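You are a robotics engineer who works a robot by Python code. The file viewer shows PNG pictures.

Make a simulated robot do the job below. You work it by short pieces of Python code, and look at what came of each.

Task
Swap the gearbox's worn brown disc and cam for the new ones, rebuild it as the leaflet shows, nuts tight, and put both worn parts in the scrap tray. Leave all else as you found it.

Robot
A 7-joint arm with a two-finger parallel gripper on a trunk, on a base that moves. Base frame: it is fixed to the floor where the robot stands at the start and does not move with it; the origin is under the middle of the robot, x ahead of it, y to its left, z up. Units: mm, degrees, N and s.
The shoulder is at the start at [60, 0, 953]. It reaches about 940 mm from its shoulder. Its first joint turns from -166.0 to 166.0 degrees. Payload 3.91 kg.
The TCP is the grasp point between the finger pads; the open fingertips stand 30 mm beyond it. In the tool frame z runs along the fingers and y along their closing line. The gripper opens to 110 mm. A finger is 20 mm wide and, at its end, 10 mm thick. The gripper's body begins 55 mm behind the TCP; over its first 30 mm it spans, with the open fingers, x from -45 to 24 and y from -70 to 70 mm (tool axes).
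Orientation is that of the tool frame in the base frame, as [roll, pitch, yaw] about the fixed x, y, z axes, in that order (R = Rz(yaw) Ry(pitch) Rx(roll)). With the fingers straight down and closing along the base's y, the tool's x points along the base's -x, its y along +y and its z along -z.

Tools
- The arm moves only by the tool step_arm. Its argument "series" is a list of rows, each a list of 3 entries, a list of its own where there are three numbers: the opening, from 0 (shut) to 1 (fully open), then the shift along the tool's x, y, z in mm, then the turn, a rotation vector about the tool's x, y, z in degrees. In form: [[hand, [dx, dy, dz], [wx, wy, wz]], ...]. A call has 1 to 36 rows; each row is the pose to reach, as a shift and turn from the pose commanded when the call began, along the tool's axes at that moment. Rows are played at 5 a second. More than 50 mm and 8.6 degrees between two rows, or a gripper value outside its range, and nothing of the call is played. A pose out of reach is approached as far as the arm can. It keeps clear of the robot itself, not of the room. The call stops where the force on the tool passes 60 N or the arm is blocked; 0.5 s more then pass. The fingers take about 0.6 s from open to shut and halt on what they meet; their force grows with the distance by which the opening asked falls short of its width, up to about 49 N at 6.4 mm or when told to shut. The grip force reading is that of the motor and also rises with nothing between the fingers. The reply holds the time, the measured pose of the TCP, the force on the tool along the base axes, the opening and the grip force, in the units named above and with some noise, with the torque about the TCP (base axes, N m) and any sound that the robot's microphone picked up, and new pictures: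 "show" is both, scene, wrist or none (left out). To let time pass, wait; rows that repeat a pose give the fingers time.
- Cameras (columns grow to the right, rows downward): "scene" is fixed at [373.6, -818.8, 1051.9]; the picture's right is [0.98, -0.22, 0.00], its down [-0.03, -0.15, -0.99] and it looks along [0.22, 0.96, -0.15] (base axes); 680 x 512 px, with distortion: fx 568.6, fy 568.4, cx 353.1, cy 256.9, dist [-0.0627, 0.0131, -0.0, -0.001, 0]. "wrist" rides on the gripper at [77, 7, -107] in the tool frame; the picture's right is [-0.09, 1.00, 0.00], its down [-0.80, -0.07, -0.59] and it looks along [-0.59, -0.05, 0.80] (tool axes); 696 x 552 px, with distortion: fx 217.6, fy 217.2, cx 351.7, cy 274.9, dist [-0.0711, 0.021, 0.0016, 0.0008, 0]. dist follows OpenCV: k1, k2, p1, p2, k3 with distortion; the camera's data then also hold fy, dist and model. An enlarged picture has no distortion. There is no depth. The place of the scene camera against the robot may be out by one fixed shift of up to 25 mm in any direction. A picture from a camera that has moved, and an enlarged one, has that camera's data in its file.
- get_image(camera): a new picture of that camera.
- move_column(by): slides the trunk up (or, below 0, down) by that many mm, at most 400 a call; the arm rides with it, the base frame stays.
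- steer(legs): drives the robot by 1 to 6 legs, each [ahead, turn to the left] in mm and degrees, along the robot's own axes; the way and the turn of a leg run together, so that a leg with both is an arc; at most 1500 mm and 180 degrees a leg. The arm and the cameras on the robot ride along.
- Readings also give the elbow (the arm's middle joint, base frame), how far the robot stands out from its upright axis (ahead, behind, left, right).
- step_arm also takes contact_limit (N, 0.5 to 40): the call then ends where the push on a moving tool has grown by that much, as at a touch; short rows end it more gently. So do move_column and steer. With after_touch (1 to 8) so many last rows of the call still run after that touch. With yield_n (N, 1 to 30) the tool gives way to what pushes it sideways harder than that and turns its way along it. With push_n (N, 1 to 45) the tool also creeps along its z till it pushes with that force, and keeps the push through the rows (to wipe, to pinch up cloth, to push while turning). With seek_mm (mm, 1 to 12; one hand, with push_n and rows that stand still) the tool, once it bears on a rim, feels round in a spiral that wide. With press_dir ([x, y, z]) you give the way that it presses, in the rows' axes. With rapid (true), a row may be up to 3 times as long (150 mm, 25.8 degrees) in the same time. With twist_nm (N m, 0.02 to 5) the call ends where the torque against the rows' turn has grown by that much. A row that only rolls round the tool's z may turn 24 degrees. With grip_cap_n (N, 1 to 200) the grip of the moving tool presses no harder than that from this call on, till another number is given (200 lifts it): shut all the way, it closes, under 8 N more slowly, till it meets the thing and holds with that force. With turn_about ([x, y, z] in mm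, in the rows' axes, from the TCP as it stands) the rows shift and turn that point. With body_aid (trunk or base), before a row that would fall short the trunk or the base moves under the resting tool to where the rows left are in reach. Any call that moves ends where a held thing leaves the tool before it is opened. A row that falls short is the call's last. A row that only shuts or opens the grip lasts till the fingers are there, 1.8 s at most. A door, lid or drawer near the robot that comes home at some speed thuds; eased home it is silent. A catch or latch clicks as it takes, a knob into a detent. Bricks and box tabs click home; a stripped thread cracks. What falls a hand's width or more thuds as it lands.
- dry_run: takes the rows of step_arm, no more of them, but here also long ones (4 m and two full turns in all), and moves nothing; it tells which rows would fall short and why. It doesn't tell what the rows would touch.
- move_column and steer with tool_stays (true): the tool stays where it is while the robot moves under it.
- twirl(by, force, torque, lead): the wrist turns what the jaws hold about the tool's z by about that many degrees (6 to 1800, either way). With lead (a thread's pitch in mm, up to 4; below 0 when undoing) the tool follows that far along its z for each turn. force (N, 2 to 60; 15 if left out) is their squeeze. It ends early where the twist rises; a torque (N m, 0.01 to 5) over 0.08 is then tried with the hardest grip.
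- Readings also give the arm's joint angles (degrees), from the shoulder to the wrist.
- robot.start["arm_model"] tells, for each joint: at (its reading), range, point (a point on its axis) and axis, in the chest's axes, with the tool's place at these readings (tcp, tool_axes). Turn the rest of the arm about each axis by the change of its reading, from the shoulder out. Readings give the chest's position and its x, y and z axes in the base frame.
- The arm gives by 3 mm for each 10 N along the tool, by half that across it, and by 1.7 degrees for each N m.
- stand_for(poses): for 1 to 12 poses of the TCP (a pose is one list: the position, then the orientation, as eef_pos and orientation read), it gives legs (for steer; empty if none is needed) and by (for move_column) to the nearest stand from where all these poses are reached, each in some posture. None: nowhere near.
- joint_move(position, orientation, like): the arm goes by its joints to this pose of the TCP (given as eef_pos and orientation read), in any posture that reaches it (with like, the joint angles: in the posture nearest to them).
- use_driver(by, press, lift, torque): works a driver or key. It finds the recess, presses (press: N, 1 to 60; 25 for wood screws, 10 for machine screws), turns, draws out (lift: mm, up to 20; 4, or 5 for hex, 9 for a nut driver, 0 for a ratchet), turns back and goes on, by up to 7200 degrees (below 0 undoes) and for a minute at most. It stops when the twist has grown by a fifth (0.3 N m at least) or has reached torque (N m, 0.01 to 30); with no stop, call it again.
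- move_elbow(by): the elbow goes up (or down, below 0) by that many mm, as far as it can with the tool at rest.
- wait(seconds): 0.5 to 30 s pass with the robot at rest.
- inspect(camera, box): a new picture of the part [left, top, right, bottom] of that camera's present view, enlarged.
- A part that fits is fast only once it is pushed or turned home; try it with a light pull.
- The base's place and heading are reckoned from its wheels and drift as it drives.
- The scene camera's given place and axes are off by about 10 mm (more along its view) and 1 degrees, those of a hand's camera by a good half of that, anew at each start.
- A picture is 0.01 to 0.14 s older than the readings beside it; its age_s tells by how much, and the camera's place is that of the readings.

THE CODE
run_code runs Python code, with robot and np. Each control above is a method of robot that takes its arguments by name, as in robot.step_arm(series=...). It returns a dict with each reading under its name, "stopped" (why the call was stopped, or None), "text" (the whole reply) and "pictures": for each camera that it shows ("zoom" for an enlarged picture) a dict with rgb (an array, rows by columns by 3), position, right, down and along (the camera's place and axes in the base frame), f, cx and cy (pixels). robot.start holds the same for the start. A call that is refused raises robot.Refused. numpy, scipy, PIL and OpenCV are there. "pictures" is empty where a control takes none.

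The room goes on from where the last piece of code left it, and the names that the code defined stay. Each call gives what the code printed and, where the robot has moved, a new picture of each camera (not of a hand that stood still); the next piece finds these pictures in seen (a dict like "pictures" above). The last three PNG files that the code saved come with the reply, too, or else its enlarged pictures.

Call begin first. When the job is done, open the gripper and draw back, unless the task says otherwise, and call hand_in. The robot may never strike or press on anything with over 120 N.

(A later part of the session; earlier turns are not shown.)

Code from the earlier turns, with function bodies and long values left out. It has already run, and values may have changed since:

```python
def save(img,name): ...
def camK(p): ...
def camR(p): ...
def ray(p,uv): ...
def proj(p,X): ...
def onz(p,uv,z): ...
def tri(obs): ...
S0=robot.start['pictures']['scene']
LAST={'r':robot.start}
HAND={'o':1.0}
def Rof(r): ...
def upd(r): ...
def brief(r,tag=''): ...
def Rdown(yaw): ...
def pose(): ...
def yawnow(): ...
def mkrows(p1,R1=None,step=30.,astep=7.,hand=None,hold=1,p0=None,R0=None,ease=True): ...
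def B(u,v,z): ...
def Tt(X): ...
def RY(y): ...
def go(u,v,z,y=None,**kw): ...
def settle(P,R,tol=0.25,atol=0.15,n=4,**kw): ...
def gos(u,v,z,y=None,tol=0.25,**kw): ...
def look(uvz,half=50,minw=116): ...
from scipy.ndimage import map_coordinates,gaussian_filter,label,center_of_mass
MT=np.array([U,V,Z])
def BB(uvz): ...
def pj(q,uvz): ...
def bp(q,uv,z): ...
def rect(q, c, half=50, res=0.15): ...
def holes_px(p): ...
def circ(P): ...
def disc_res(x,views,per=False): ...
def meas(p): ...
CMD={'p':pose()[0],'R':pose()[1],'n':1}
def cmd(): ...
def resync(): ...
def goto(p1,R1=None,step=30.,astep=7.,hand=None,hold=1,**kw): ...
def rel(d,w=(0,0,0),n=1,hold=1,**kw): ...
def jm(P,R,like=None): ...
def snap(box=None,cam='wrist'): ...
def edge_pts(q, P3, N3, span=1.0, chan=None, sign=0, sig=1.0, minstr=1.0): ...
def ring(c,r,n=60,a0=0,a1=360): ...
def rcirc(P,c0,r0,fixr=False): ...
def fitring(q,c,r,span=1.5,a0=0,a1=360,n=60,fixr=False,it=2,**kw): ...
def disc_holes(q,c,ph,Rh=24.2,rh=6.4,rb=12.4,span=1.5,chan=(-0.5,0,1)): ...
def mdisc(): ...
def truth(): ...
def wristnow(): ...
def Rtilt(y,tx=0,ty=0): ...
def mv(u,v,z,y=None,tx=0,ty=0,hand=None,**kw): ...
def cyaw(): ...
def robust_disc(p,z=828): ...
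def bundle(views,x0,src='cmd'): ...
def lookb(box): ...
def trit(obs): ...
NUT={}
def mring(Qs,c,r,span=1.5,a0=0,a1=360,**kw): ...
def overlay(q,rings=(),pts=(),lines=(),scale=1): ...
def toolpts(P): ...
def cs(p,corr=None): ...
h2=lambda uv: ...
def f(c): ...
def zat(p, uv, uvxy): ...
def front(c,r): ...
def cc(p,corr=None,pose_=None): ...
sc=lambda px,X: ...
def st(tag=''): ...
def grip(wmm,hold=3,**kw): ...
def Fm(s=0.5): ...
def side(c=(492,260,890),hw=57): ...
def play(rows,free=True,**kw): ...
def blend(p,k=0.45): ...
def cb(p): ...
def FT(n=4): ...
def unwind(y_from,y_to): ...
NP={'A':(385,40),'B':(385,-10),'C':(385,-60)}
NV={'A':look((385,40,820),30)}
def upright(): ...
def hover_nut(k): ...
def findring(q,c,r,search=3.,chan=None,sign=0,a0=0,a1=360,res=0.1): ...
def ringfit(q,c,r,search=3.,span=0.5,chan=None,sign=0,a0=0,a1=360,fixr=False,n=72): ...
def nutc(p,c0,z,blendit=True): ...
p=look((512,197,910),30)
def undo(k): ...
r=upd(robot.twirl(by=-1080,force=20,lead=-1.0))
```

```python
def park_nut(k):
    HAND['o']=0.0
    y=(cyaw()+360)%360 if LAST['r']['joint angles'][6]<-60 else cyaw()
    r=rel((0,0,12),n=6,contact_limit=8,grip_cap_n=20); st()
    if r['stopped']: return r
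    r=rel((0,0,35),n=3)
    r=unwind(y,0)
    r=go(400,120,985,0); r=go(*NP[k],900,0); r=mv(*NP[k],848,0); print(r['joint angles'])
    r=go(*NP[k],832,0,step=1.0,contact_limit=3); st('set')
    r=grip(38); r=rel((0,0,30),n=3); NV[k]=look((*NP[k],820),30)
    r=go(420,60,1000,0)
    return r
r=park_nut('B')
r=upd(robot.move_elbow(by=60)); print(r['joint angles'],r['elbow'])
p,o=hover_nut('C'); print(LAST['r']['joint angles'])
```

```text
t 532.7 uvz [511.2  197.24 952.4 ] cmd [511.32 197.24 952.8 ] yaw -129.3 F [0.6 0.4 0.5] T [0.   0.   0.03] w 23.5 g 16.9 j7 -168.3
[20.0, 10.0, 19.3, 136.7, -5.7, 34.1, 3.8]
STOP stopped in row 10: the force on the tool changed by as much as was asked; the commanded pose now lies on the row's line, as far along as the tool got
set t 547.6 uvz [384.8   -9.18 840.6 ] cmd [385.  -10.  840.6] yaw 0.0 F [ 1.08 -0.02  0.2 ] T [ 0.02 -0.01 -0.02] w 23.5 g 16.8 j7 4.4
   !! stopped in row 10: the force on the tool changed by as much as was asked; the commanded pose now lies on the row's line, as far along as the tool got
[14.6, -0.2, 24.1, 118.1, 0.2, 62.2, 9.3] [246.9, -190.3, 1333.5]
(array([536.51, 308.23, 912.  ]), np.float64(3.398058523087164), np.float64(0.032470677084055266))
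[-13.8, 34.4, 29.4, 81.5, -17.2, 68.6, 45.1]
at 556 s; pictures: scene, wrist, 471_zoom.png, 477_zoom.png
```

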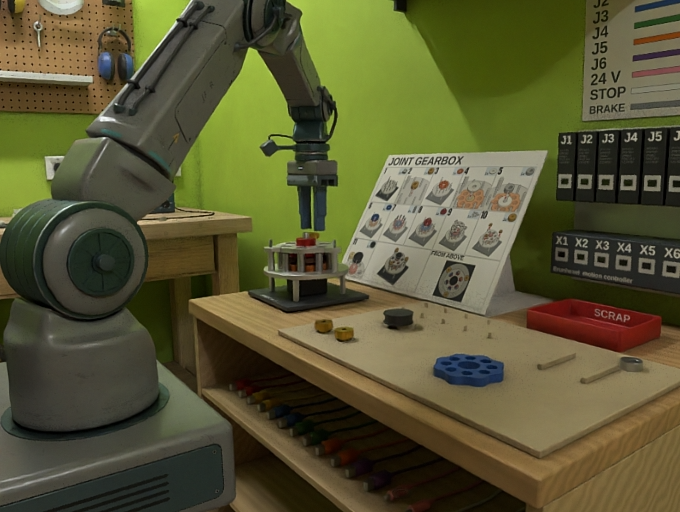

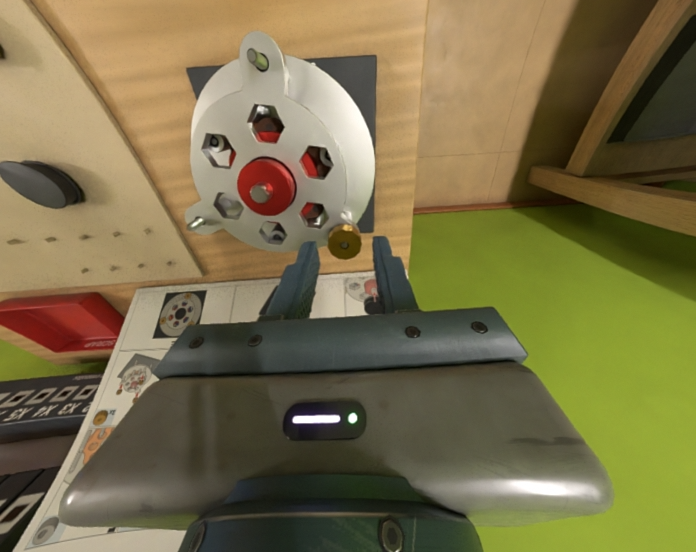

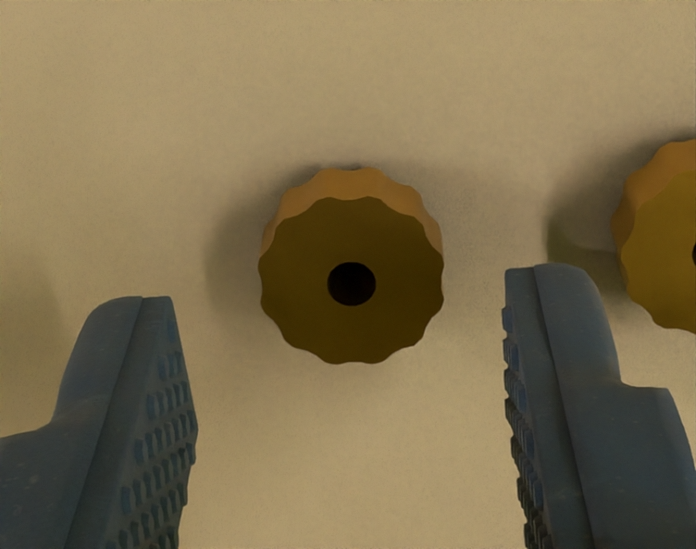

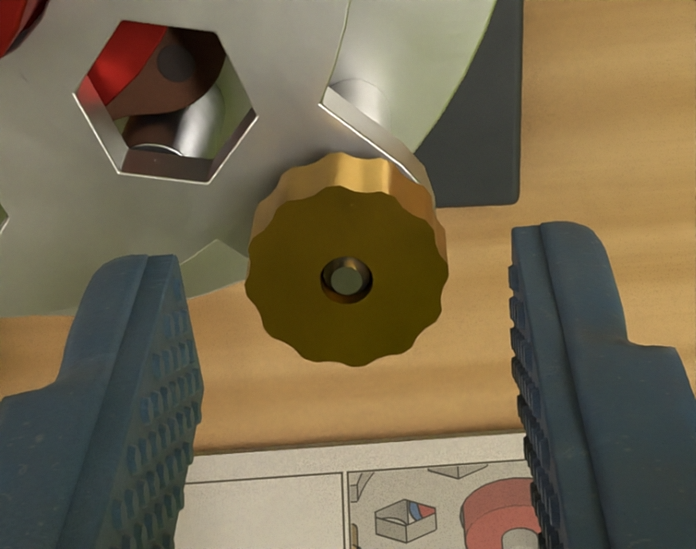

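```python
q=cs(dict(S0,cam='scene'))
b=bp(q,(487,315),804)[0]; o_,v_=ray(q,(547,151)); o_=Tt(o_); v_=MT@v_; top=o_+v_*(b[1]-o_[1])/v_[1]
print(b,top,'u at z=990:',b[0]+(top[0]-b[0])*(990-804)/(top[2]-804))
NUT['C']=np.array([536.6,308.4,912])
if b[0]+(top[0]-b[0])*(990-804)/(top[2]-804)>690:
    r=undo('C')
    if not r['stopped']:
        r=upd(robot.twirl(by=-1080,force=20,lead=-1.0)); resync(); st('twirl'); print(r['joint angles'],r['elbow'])
    s=side((500,260,900))
```

```text
[640.09 -40.76 804.  ] [ 780.66  -40.76 1060.9 ] u at z=990: 741.8652526641503
down t 560.9 uvz [536.11 308.12 931.3 ] cmd [536.6 308.4 931.5] yaw -89.8 F [ 0.01 -0.22  0.1 ] T [ 0.01 -0.   -0.02] w 38.3 g 0.0 j7 126.8
twirl t 622.5 uvz [535.47 309.69 934.7 ] cmd [535.47 309.69 934.7 ] yaw -139.8 F [ 0.01 -0.07  0.24] T [-0.02 -0.01  0.02] w 38.8 g 0.0 j7 -161.5
   !! fingers rolled: -1030.0
   !! strokes: 6
[0.8, 42.9, 55.2, 83.9, -36.6, 71.5, -161.5] [458.8, -75.6, 1218.9]
twirl t 675.9 uvz [535.03 308.9  941.3 ] cmd [535.03 308.9  941.3 ] yaw -139.7 F [ 0.2   0.46 -0.2 ] T [-0.01  0.    0.02] w 24.3 g 18.0 j7 -164.1
   !! fingers rolled: -720.0
   !! strokes: 5
   !! stopped: it has come off its thread and is still held
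[-1.1, 40.4, 51.2, 83.8, -33.2, 70.4, -164.1] [448.0, -77.1, 1228.0]
at 676 s; pictures: scene, wrist, 484_zoom.png
```

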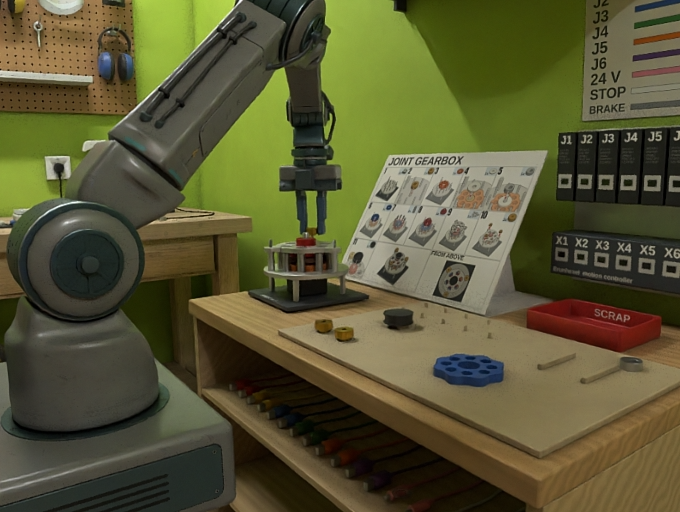

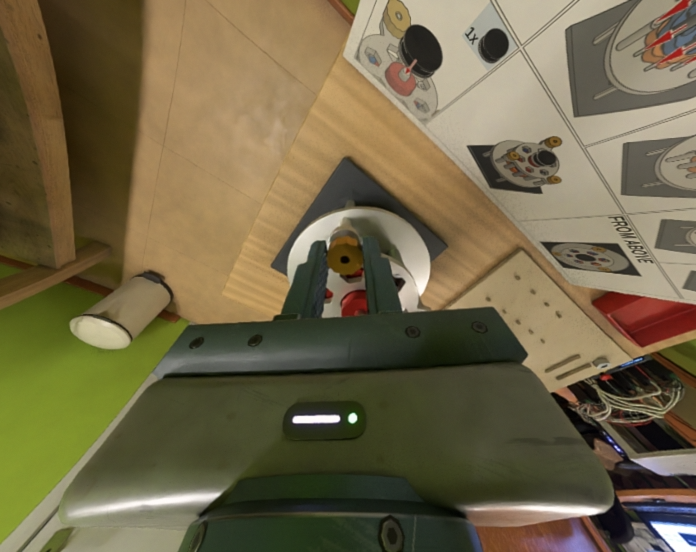

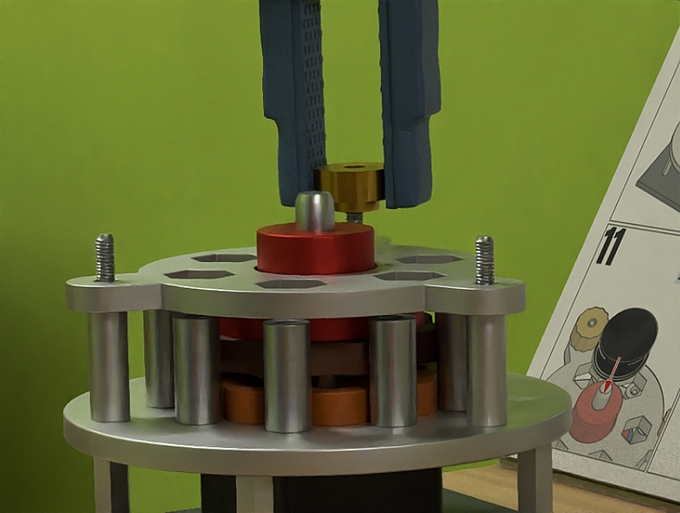

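```python
r=park_nut('C')
GC=np.mean([NUT[k] for k in 'ABC'],0)[:2]; print(GC,[(np.linalg.norm(NUT[k][:2]-GC).round(2),np.degrees(np.arctan2(*(NUT[k][:2]-GC)[::-1])).round(2)) for k in 'ABC'])
r=go(GC[0]+30,GC[1],1000,0,hand=1.0); r=mv(GC[0]+30,GC[1],975,0)
CO1=look((*GC,898),100); q=cb(CO1)
print(ringfit(q,(*GC,898.2),54.4,2,0.6,n=160))
save(rect(q,(*GC,898.2),85,0.17),'g1.png')
```

```text
t 677.6 uvz [534.31 308.99 952.5 ] cmd [534.67 308.95 952.9 ] yaw -139.7 F [ 0.71  0.13 -0.4 ] T [-0.03 -0.01  0.01] w 24.3 g 17.9 j7 -164.4
[-0.8, 10.1, -12.2, 136.0, 3.8, 34.1, -14.4]
STOP stopped in row 10: the force on the tool changed by as much as was asked; the commanded pose now lies on the row's line, as far along as the tool got
set t 692.9 uvz [384.92 -58.56 838.3 ] cmd [385.  -60.  838.3] yaw -0.1 F [ 1.85 -0.24  1.2 ] T [-0.01  0.02  0.03] w 24.2 g 17.4 j7 -14.6
   !! stopped in row 10: the force on the tool changed by as much as was asked; the commanded pose now lies on the row's line, as far along as the tool got
[491.83 259.77] [(np.float64(66.15), np.float64(167.31)), (np.float64(66.19), np.float64(-72.62)), (np.float64(66.1), np.float64(47.37))]
(array([490.94, 259.75, 898.2 ]), np.float64(54.15375642782997), np.float64(0.08773325473532623))
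at 700 s; pictures: scene, wrist, g1.png
```

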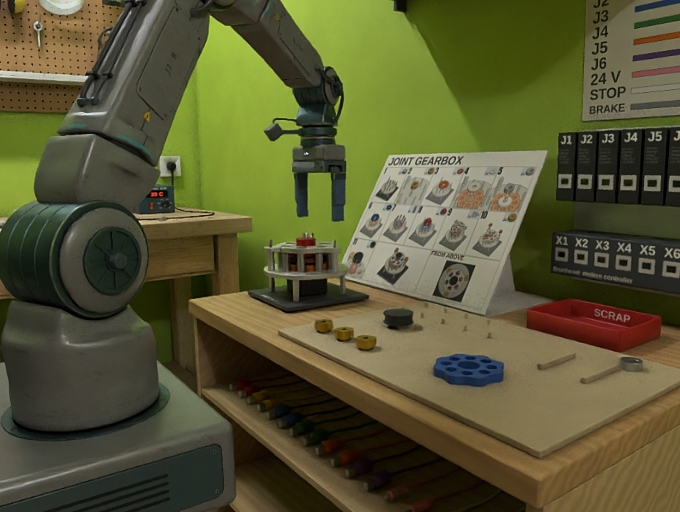

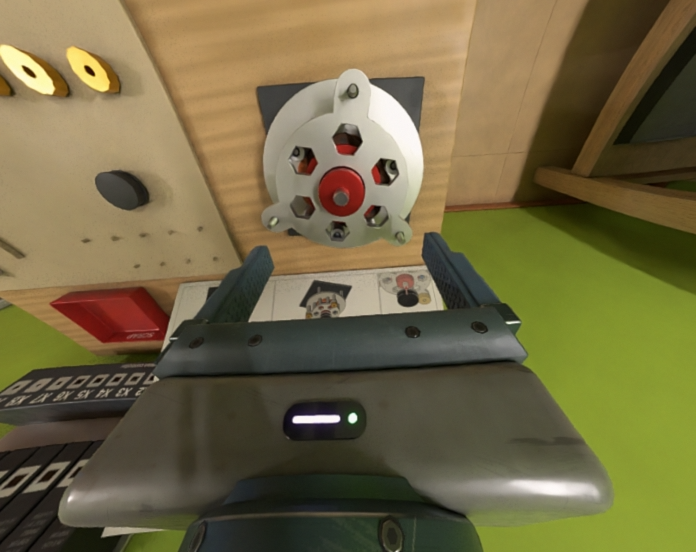

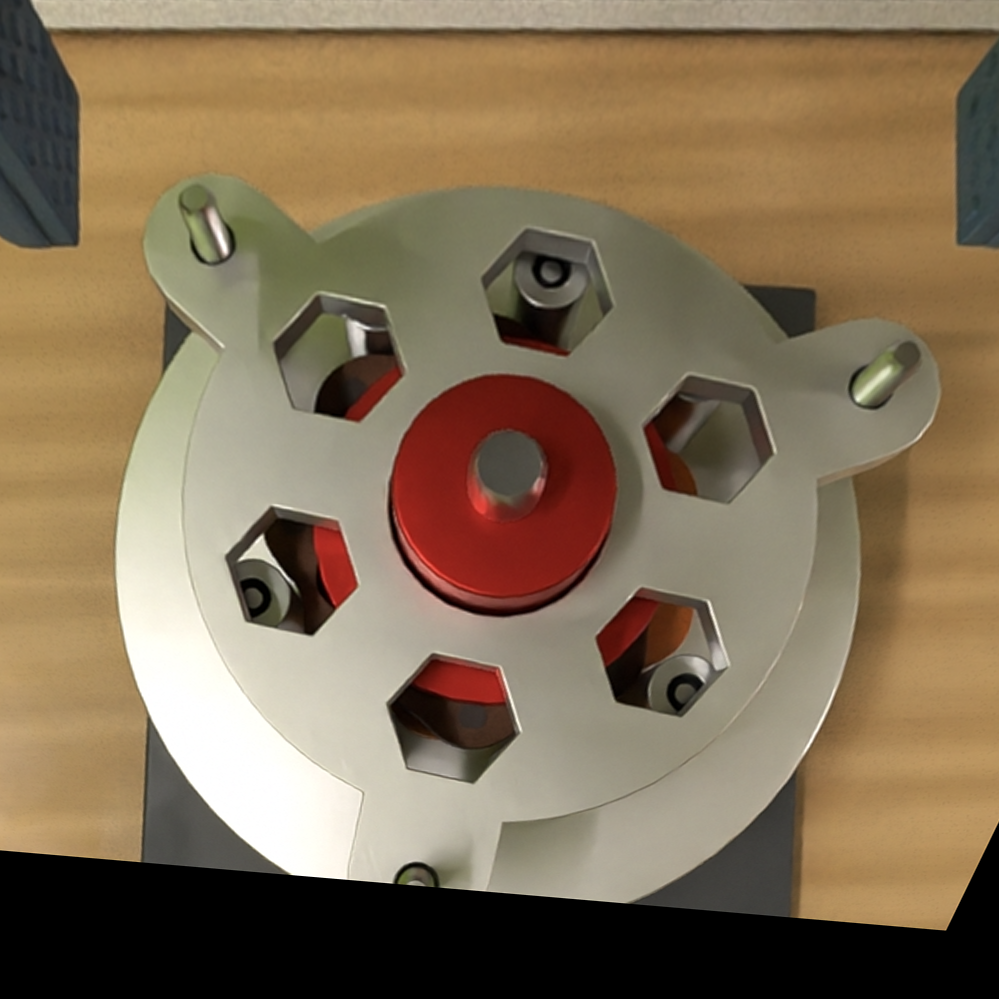

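```python
def intool(p,X): return p['cR'].T@(BB(X)-p['cp'])
YC=-12.6
r=go(*GC,960,YC); r=mv(*GC,932,YC)
def cover_meas(z=898.2):
    p=look((*GC,z),75); q=cc(p)
    c,rr,m=ringfit(q,(*Tt(CMD['p'])[:2],z),54.2,2.5,0.6,n=160)
    return p,c,rr,m
p,c,rr,m=cover_meas(); print(c,rr,m,intool(p,c)); st()
w=110
L=[toolpts([[10,s*w/2,30],[-10,s*w/2,30],[-10,s*(w/2+10),30],[10,s*(w/2+10),30],[10,s*w/2,30],[10,s*w/2,-10],[-10,s*w/2,-10],[-10,s*w/2,30]]) for s in(1,-1)]
save(overlay(cc(p),[(c,rr)],lines=L,scale=2),'g0.png')
```

```text
[491.26 259.69 898.2 ] 54.346040759420376 0.07566648282987742 [ 0.54 -0.2  33.8 ]
 t 701.4 uvz [491.78 259.47 930.9 ] cmd [491.83 259.77 932.  ] yaw -12.6 F [ 0.55 -0.23  0.5 ] T [-0.01  0.06 -0.04] w 109.8 g 0.1 j7 44.8
at 701 s; pictures: scene, wrist, g0.png
```

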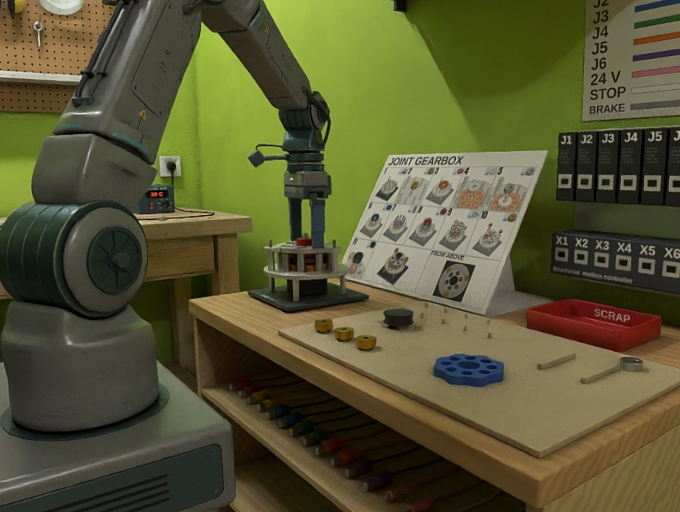

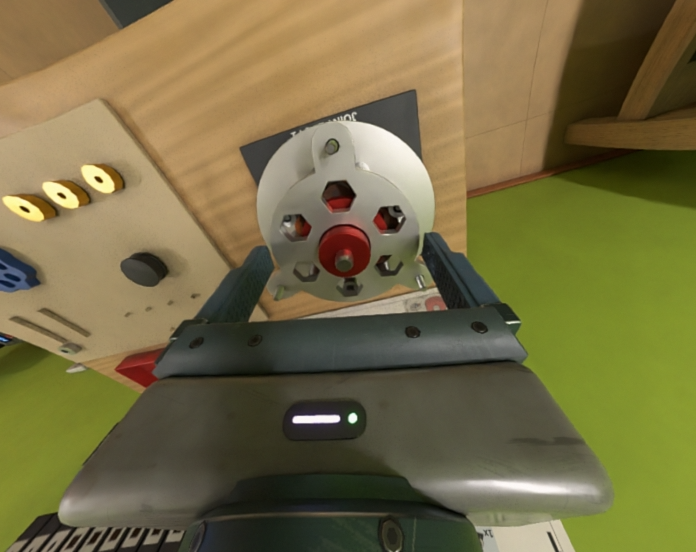

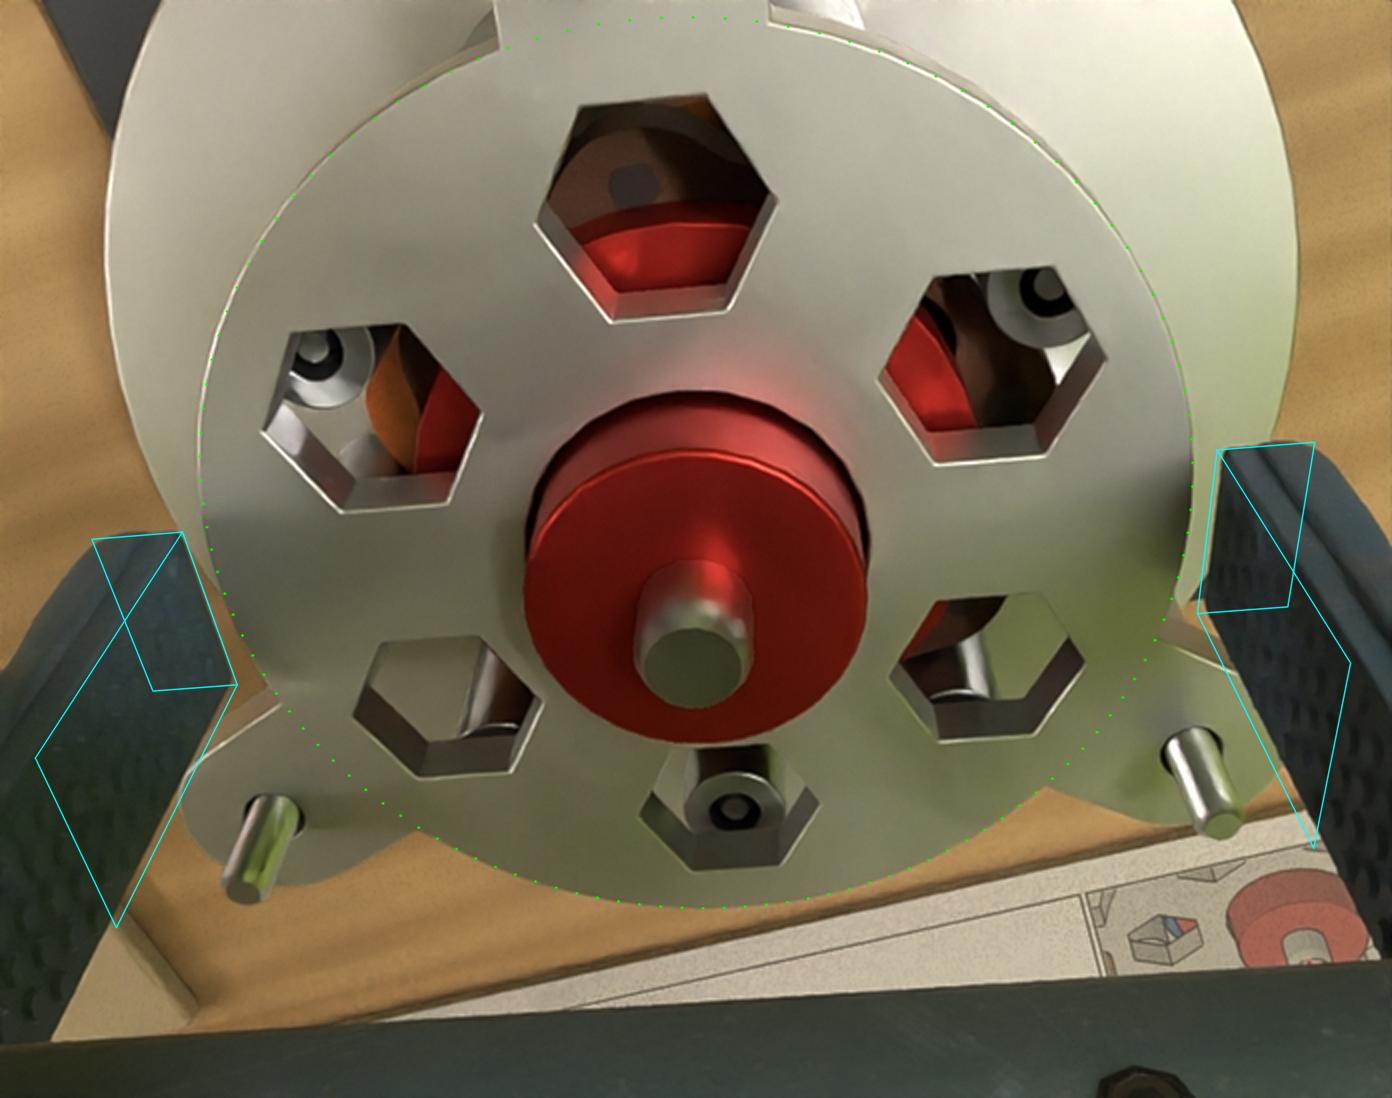

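```python
r=go(491.7,259.65,918.5,YC,step=1.0,contact_limit=3); st('down')
p,c,rr,m=cover_meas(); print(c,rr,m,intool(p,c))
s=side((492,260,895))
```

```text
down t 704.6 uvz [492.06 258.59 918.2 ] cmd [491.7  259.65 918.5 ] yaw -12.5 F [-0.38  0.38 -0.2 ] T [ 0.01 -0.01 -0.01] w 109.8 g 0.0 j7 44.8
[490.64 260.49 898.2 ] 53.863622564538254 0.07993761073535666 [ 1.22  0.58 20.3 ]
at 705 s; pictures: scene, wrist, 509_zoom.png, 510_zoom.png
```

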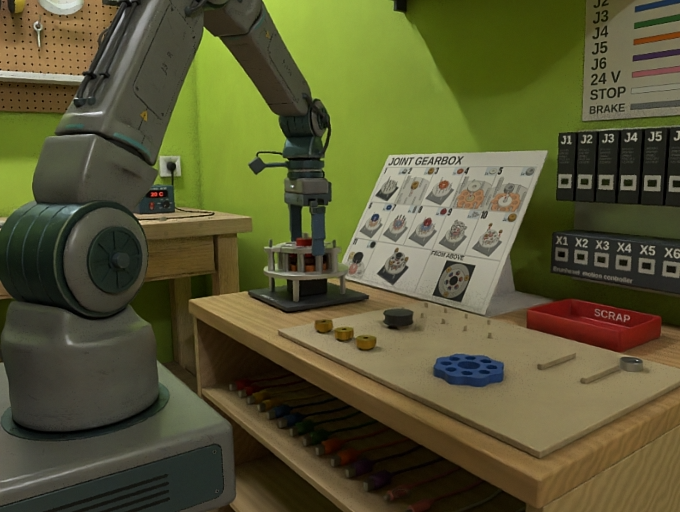

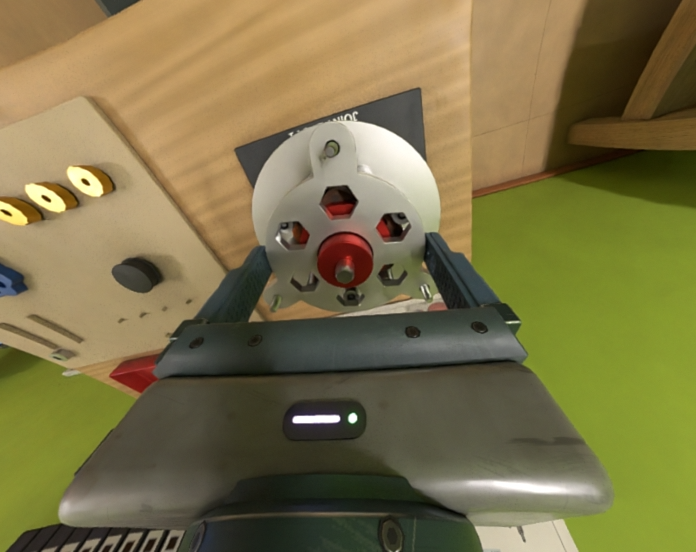

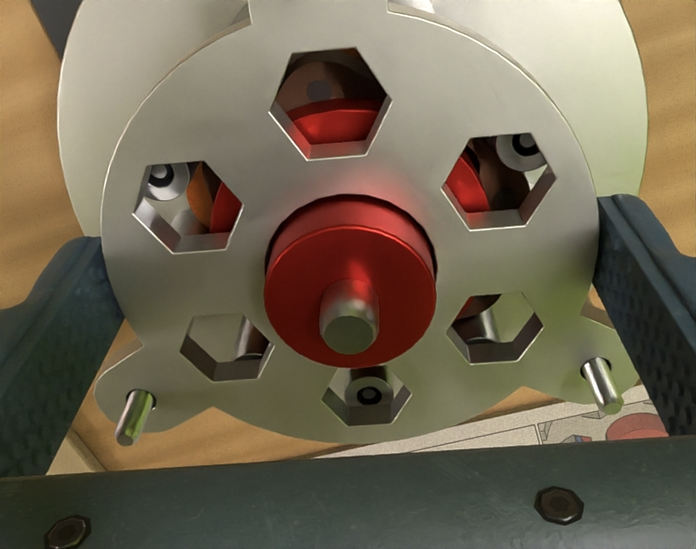

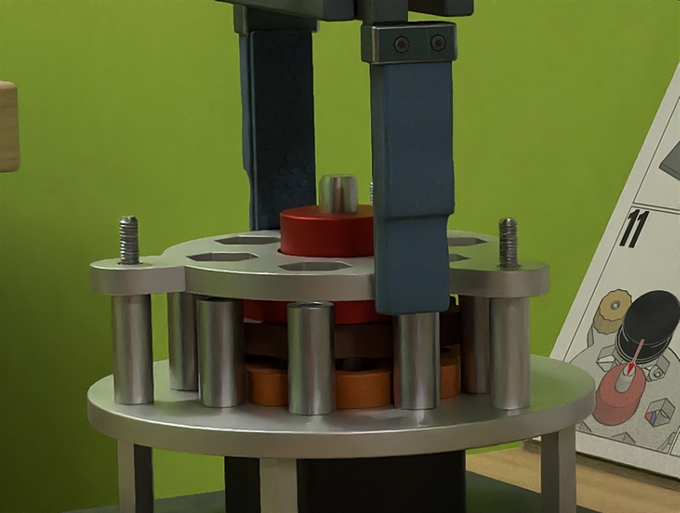

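```python
r=grip(0,hold=4,grip_cap_n=35); st('grip')
COVG=look((*GC,898),80); COV_TEACH=cmd()
for i in range(4):
    r=rel((0,0,5),n=5,contact_limit=10); st('lift')
    if r['stopped']: break
s=side((492,260,895))
```

```text
grip t 705.8 uvz [492.14 258.78 918.2 ] cmd [491.7  259.65 918.5 ] yaw -12.5 F [-0.14 -0.13  0.26] T [ 0.21 -0.13  0.05] w 106.7 g 29.5 j7 44.8
lift t 707.2 uvz [491.79 260.01 924.1 ] cmd [491.7  259.65 923.5 ] yaw -12.5 F [ 0.29 -0.34 -1.3 ] T [ 0.01 -0.02 -0.02] w 106.7 g 29.6 j7 44.9
lift t 708.6 uvz [490.49 260.02 927.4 ] cmd [491.7  259.65 928.5 ] yaw -12.5 F [-0.58 -0.08 -2.2 ] T [-0.    0.02 -0.02] w 106.7 g 30.2 j7 44.8
lift t 710.0 uvz [490.77 259.9  932.  ] cmd [491.7  259.65 933.5 ] yaw -12.5 F [-0.59  0.14 -1.  ] T [ 0.04  0.04 -0.02] w 106.7 g 29.9 j7 44.9
lift t 711.4 uvz [490.69 259.72 937.8 ] cmd [491.7  259.65 938.5 ] yaw -12.5 F [ 0.16  0.37 -1.2 ] T [ 0.   -0.02  0.01] w 106.7 g 29.7 j7 44.9
at 711 s; pictures: scene, wrist, 513_zoom.png, 518_zoom.png
```

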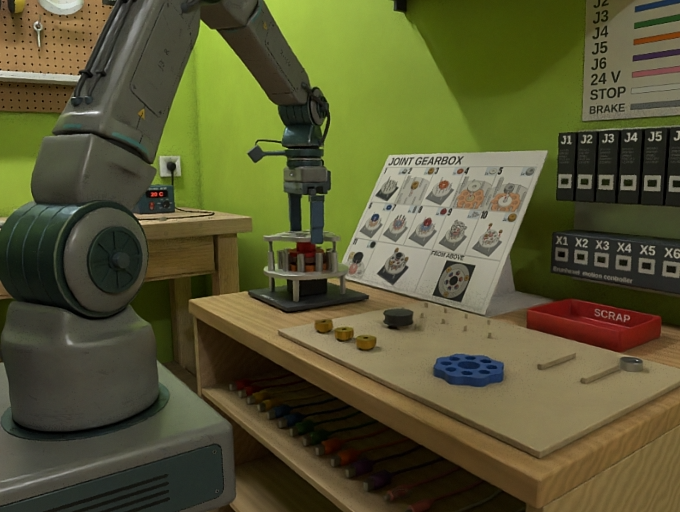

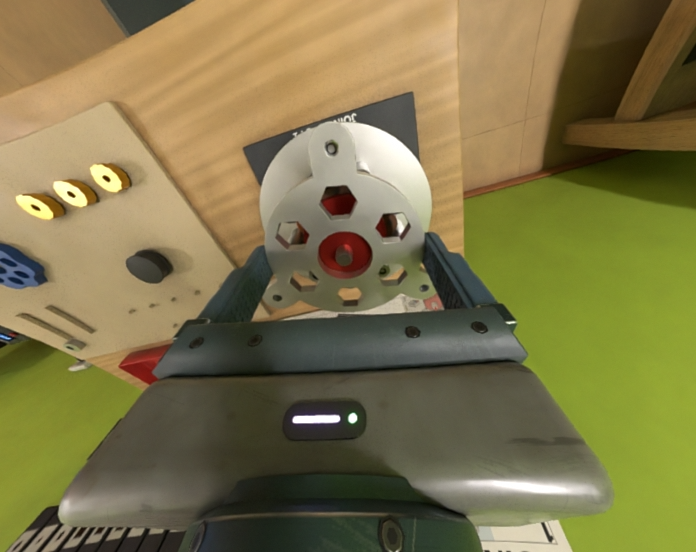

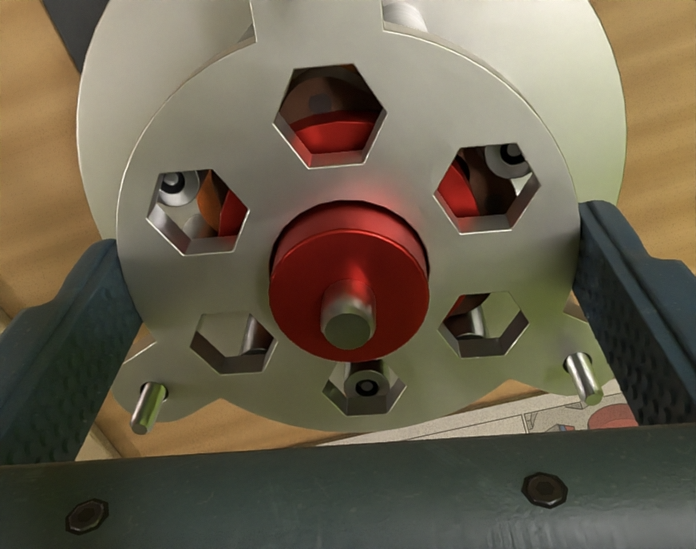

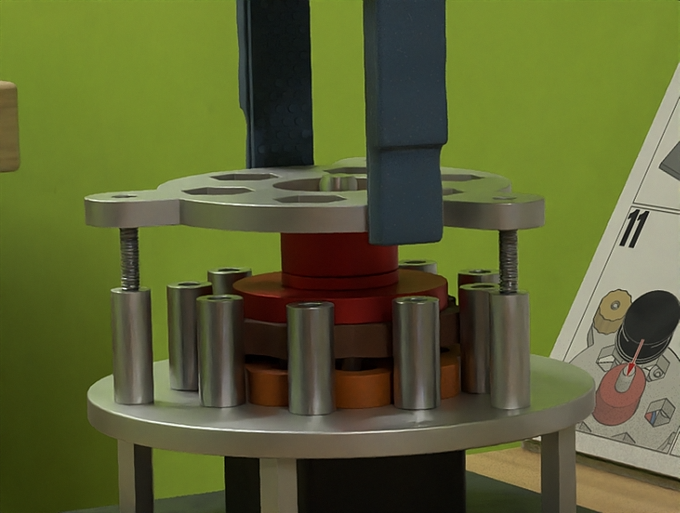

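```python
r=rel((0,0,15),n=3,contact_limit=10); r=rel((0,0,40),n=3); st()
COVH=look(Tt(CMD['p'])+[0,0,-20],80)
CP=(509,-272.7)
r=go(470,100,990,0,step=20); r=go(*CP,930,0,step=20); r=mv(*CP,855,0,step=15); st()
p=look((*CP,830),110)
s=side((*CP,825),90)
```

```text
t 713.6 uvz [492.14 260.84 994.1 ] cmd [491.7  259.65 993.5 ] yaw -12.5 F [-0.21 -0.24 -1.3 ] T [0.02 0.01 0.01] w 106.7 g 30.0 j7 44.7
 t 722.0 uvz [ 509.12 -274.23  854.3 ] cmd [ 509.  -272.7  855. ] yaw -0.1 F [ 0.92  0.37 -2.1 ] T [-0.05 -0.03  0.  ] w 106.7 g 29.9 j7 -37.7
at 722 s; pictures: scene, wrist, 522_zoom.png, 526_zoom.png, 527_zoom.png
```

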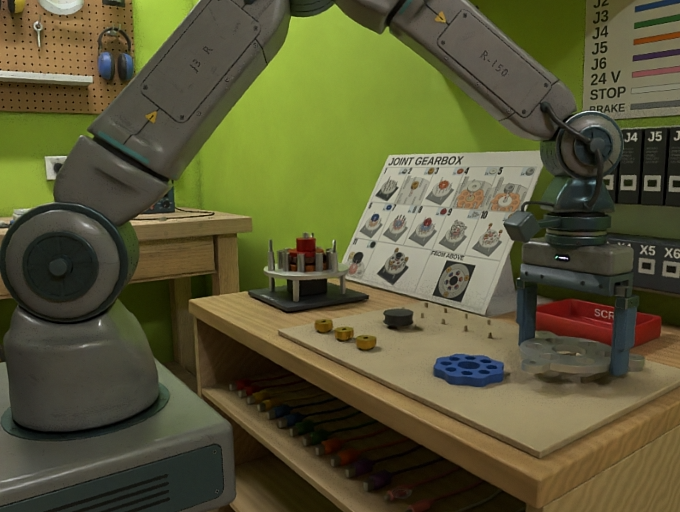

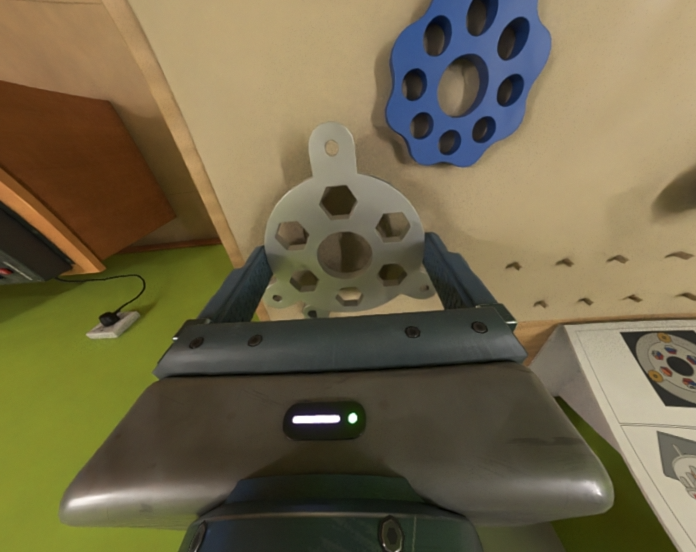

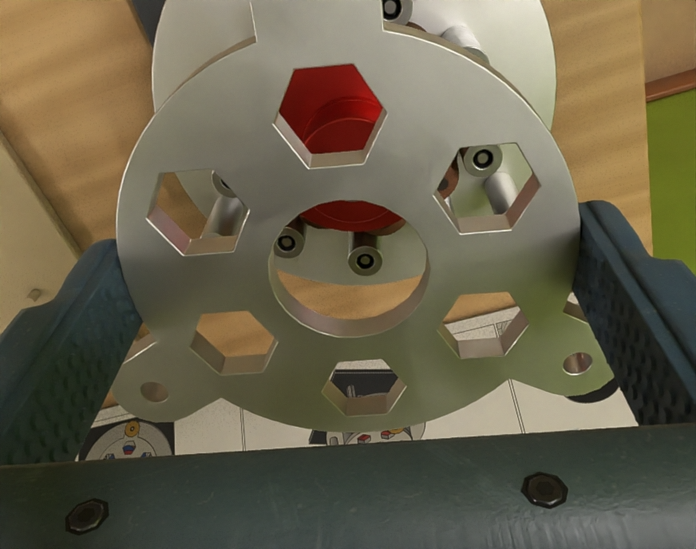

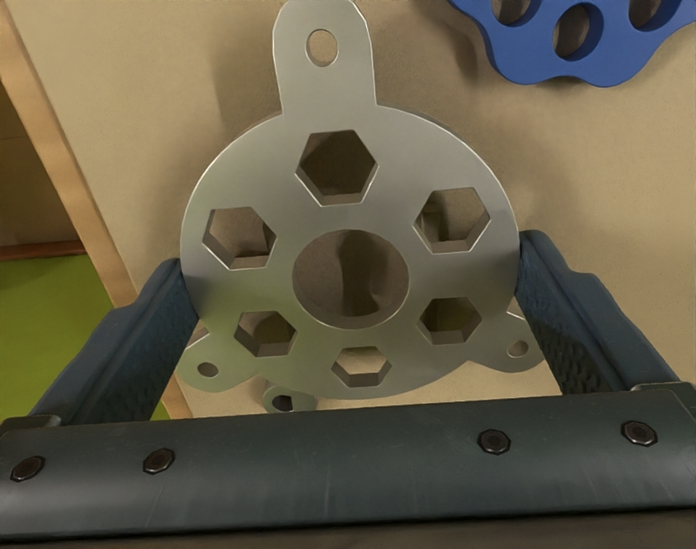

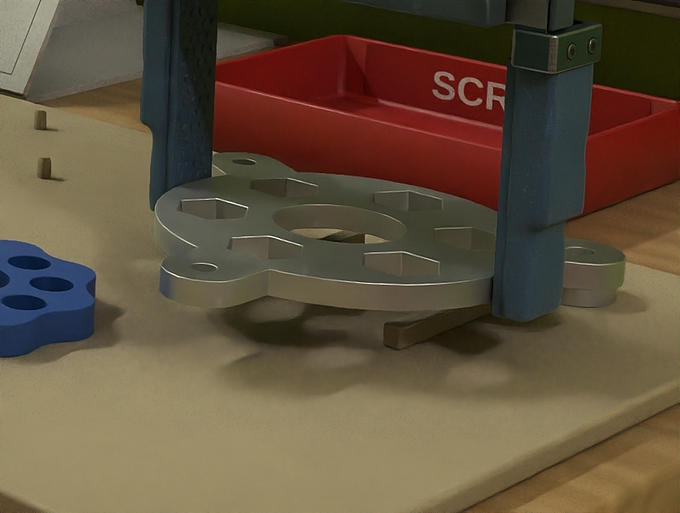

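```python
r=go(*CP,837,0,step=1.0,contact_limit=3); st('set'); COV_PARK=Tt(CMD['p'])
r=grip(110,hold=4); st()
r=rel((0,0,14),n=7,contact_limit=4); st()
r=rel((0,0,25),n=3)
p=look((*CP,821),110); COVP=p
print(ringfit(cb(p),(*CP,821.5),54.2,3,0.6,n=160))
```

```text
STOP stopped in row 16: the force on the tool changed by as much as was asked; the commanded pose now lies on the row's line, as far along as the tool got
set t 725.7 uvz [ 509.38 -273.36  842.7 ] cmd [ 509.  -272.7  842.7] yaw 0.0 F [-0.06 -1.17  1.2 ] T [0.06 0.04 0.02] w 106.7 g 29.4 j7 -38.0
   !! stopped in row 16: the force on the tool changed by as much as was asked; the commanded pose now lies on the row's line, as far along as the tool got
 t 726.6 uvz [ 509.51 -273.31  842.5 ] cmd [ 509.  -272.7  842.7] yaw 0.0 F [-0.26  0.12  0.12] T [0. 0. 0.] w 110.0 g 0.1 j7 -38.0
 t 728.4 uvz [ 509.25 -271.89  857.2 ] cmd [ 509.  -272.7  856.7] yaw -0.1 F [ 0.68 -0.18  0.9 ] T [-0.02 -0.    0.01] w 110.0 g 0.0 j7 -37.7
(array([ 508.1 , -272.54,  821.5 ]), np.float64(53.92511138683443), np.float64(0.06993177425547259))
at 729 s; pictures: scene, wrist, 533_zoom.png
```

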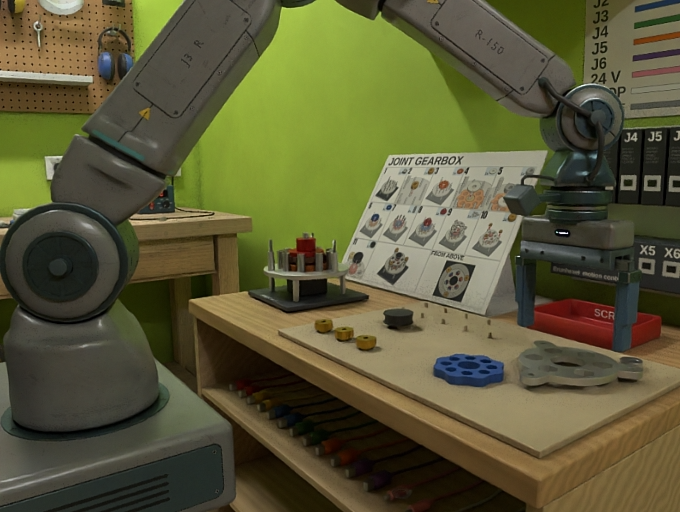

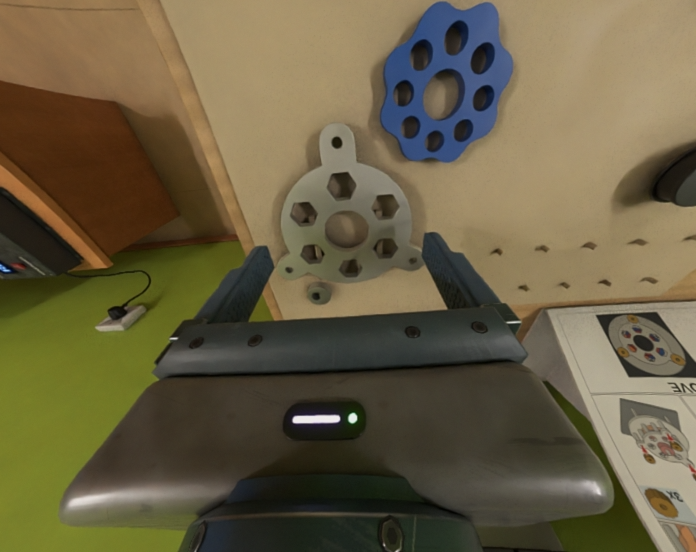

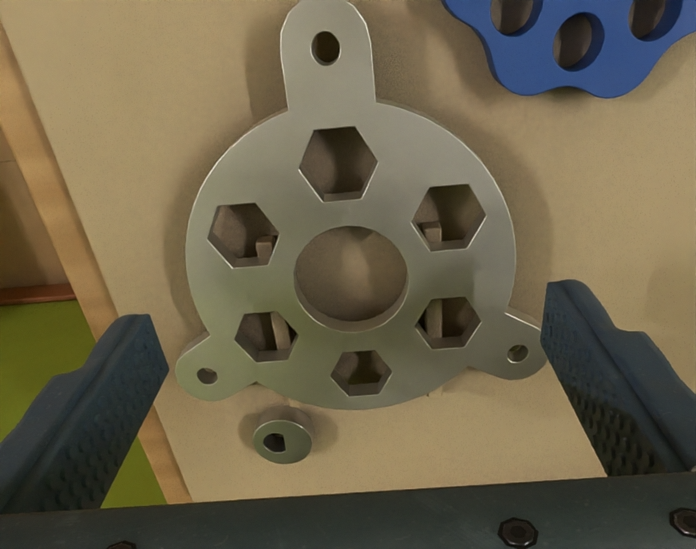

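```python
r=go(480,-100,990,0); r=go(GC[0]+45,GC[1],990,0); r=mv(GC[0]+45,GC[1],965,0)
O1=look((*GC,885),85); q=cb(O1)
save(rect(q,(*GC,888.5),70,0.14),'g1.png')
r=mv(*GC,960,0); O2=look((*GC,900),50); q=cb(O2)
print(ringfit(q,(*GC,909.6),18,2,0.6),ringfit(q,(*GC,888.5),32,2,1.5,a0=100,a1=260))
s=side((492,260,890)); SIDE_OPEN=s
save(O2['rgb'],'g0.png'); save(s['rgb'],'g2.png')
```

```text
(array([490.86, 259.78, 909.6 ]), np.float64(17.579087828074044), np.float64(0.03565895875532554)) (array([490.7 , 259.75, 888.5 ]), np.float64(32.84848910132104), np.float64(0.04259664796973439))
at 736 s; pictures: scene, wrist, g1.png, g0.png, g2.png
```

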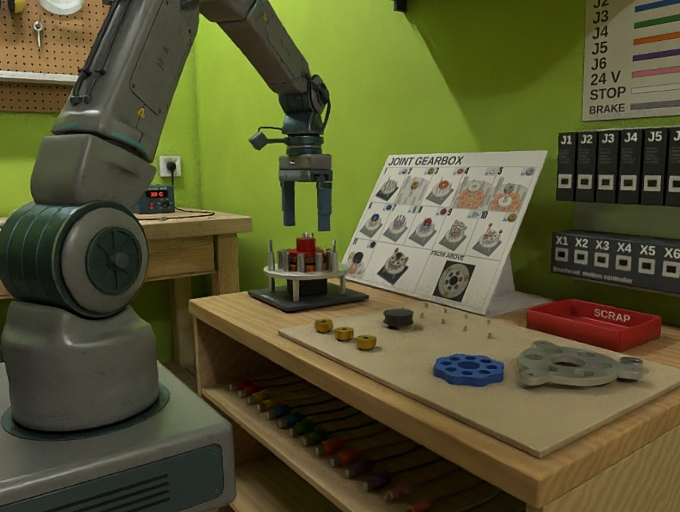

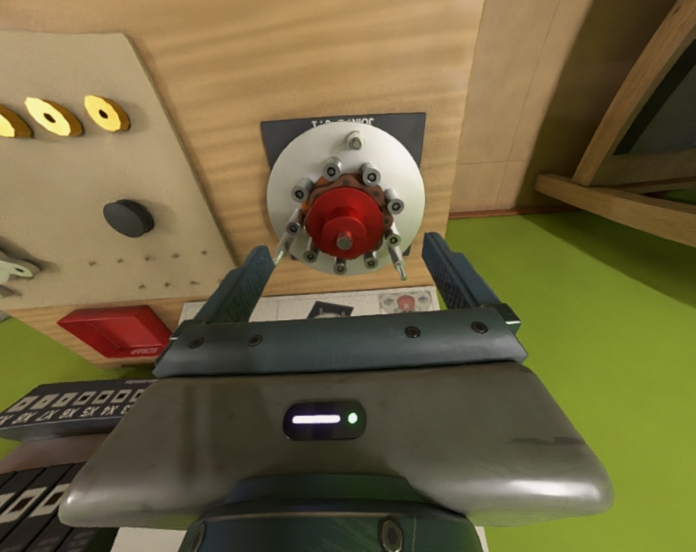

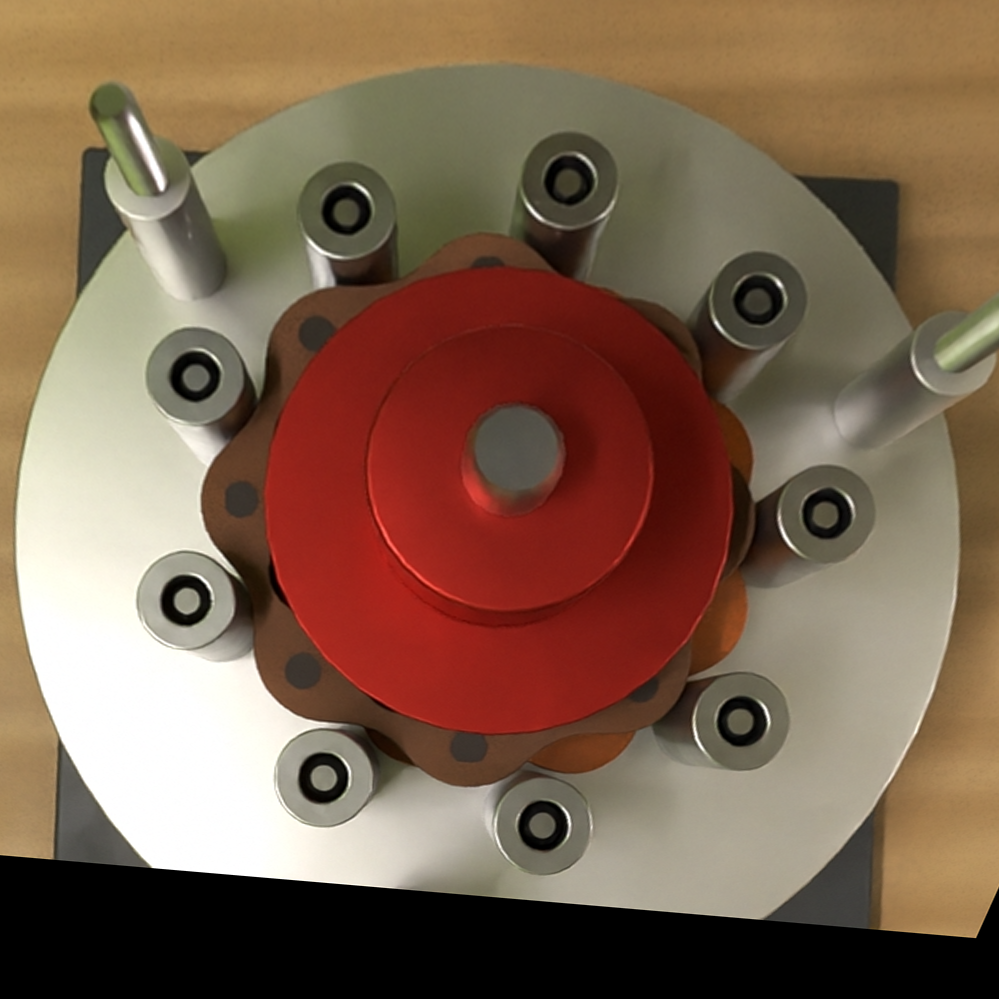

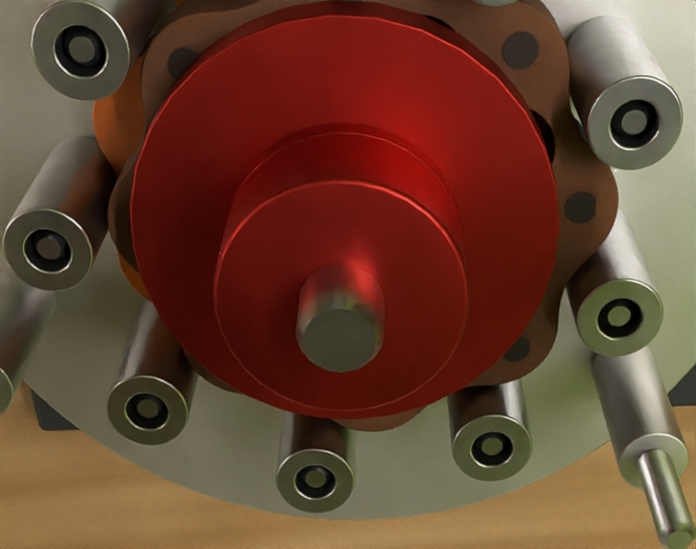

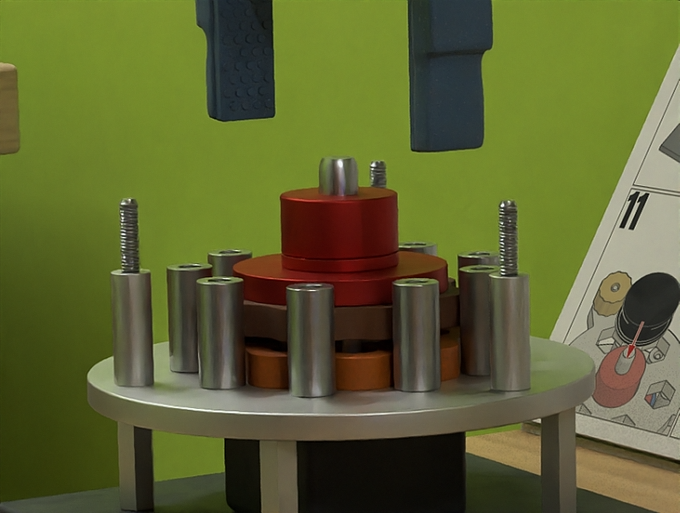

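```python
RV=[]
for y in (0,-90,-45,45,90,150):
    for off,z in ((40,960),):
        a=np.radians(y); u,v=GC+off*np.array([np.cos(a),np.sin(a)])
        r=go(u,v,z+8,y); r=mv(u,v,z,y); RV.append(look((*GC,888),85))
r=go(*GC,975,75); r=go(*GC,975,0)
PA0=-12.6
def pin_xy(k,c=None,R=45.6,a0=None):
    c=GC if c is None else c; a=np.radians((PA0 if a0 is None else a0)+40*k); return np.array(c[:2])+R*np.array([np.cos(a),np.sin(a)])
for p in RV:
    q=cb(p); out=[]
    for k in range(9):
        c,rr,m=ringfit(q,(*pin_xy(k),888.3),3.4,2.5,0.4,chan=(1,1,1),sign=1); out.append(np.r_[c[:2],rr,m])
    out=np.array(out); p['pins']=out
    c,R,s_=circ(out[:,:2]); ang=np.degrees(np.arctan2(*(out[:,:2]-c).T[::-1]))-40*np.arange(9); ang=(ang+180)%360-180
    print(c,'%.2f %.2f'%(R,s_),ang.mean().round(2),out[:,2],out[:,3].max().round(2))
```

```text
[491.38 259.78] 46.16 0.03 -12.32 [3.38 3.41 3.51 3.59 3.58 3.51 3.5  3.46 3.4 ] 0.04
[490.85 259.8 ] 46.06 0.02 -12.44 [3.42 3.47 3.54 3.59 3.53 3.48 3.49 3.47 3.43] 0.04
[491.19 259.76] 46.14 0.03 -12.48 [3.38 3.45 3.52 3.55 3.55 3.5  3.49 3.45 3.43] 0.04
[490.92 260.5 ] 46.10 0.03 -12.42 [3.39 3.46 3.52 3.53 3.64 3.57 3.49 3.48 3.41] 0.04
[491.05 260.07] 46.32 0.01 -12.53 [3.47 3.5  3.57 3.62 3.64 3.58 3.5  3.49 3.46] 0.04
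[490.75 259.42] 46.09 0.02 -12.42 [3.5  3.58 3.6  3.61 3.59 3.52 3.46 3.47 3.5 ] 0.04
at 758 s; pictures: scene, wrist, 555_zoom.png, 558_zoom.png, 561_zoom.png
```

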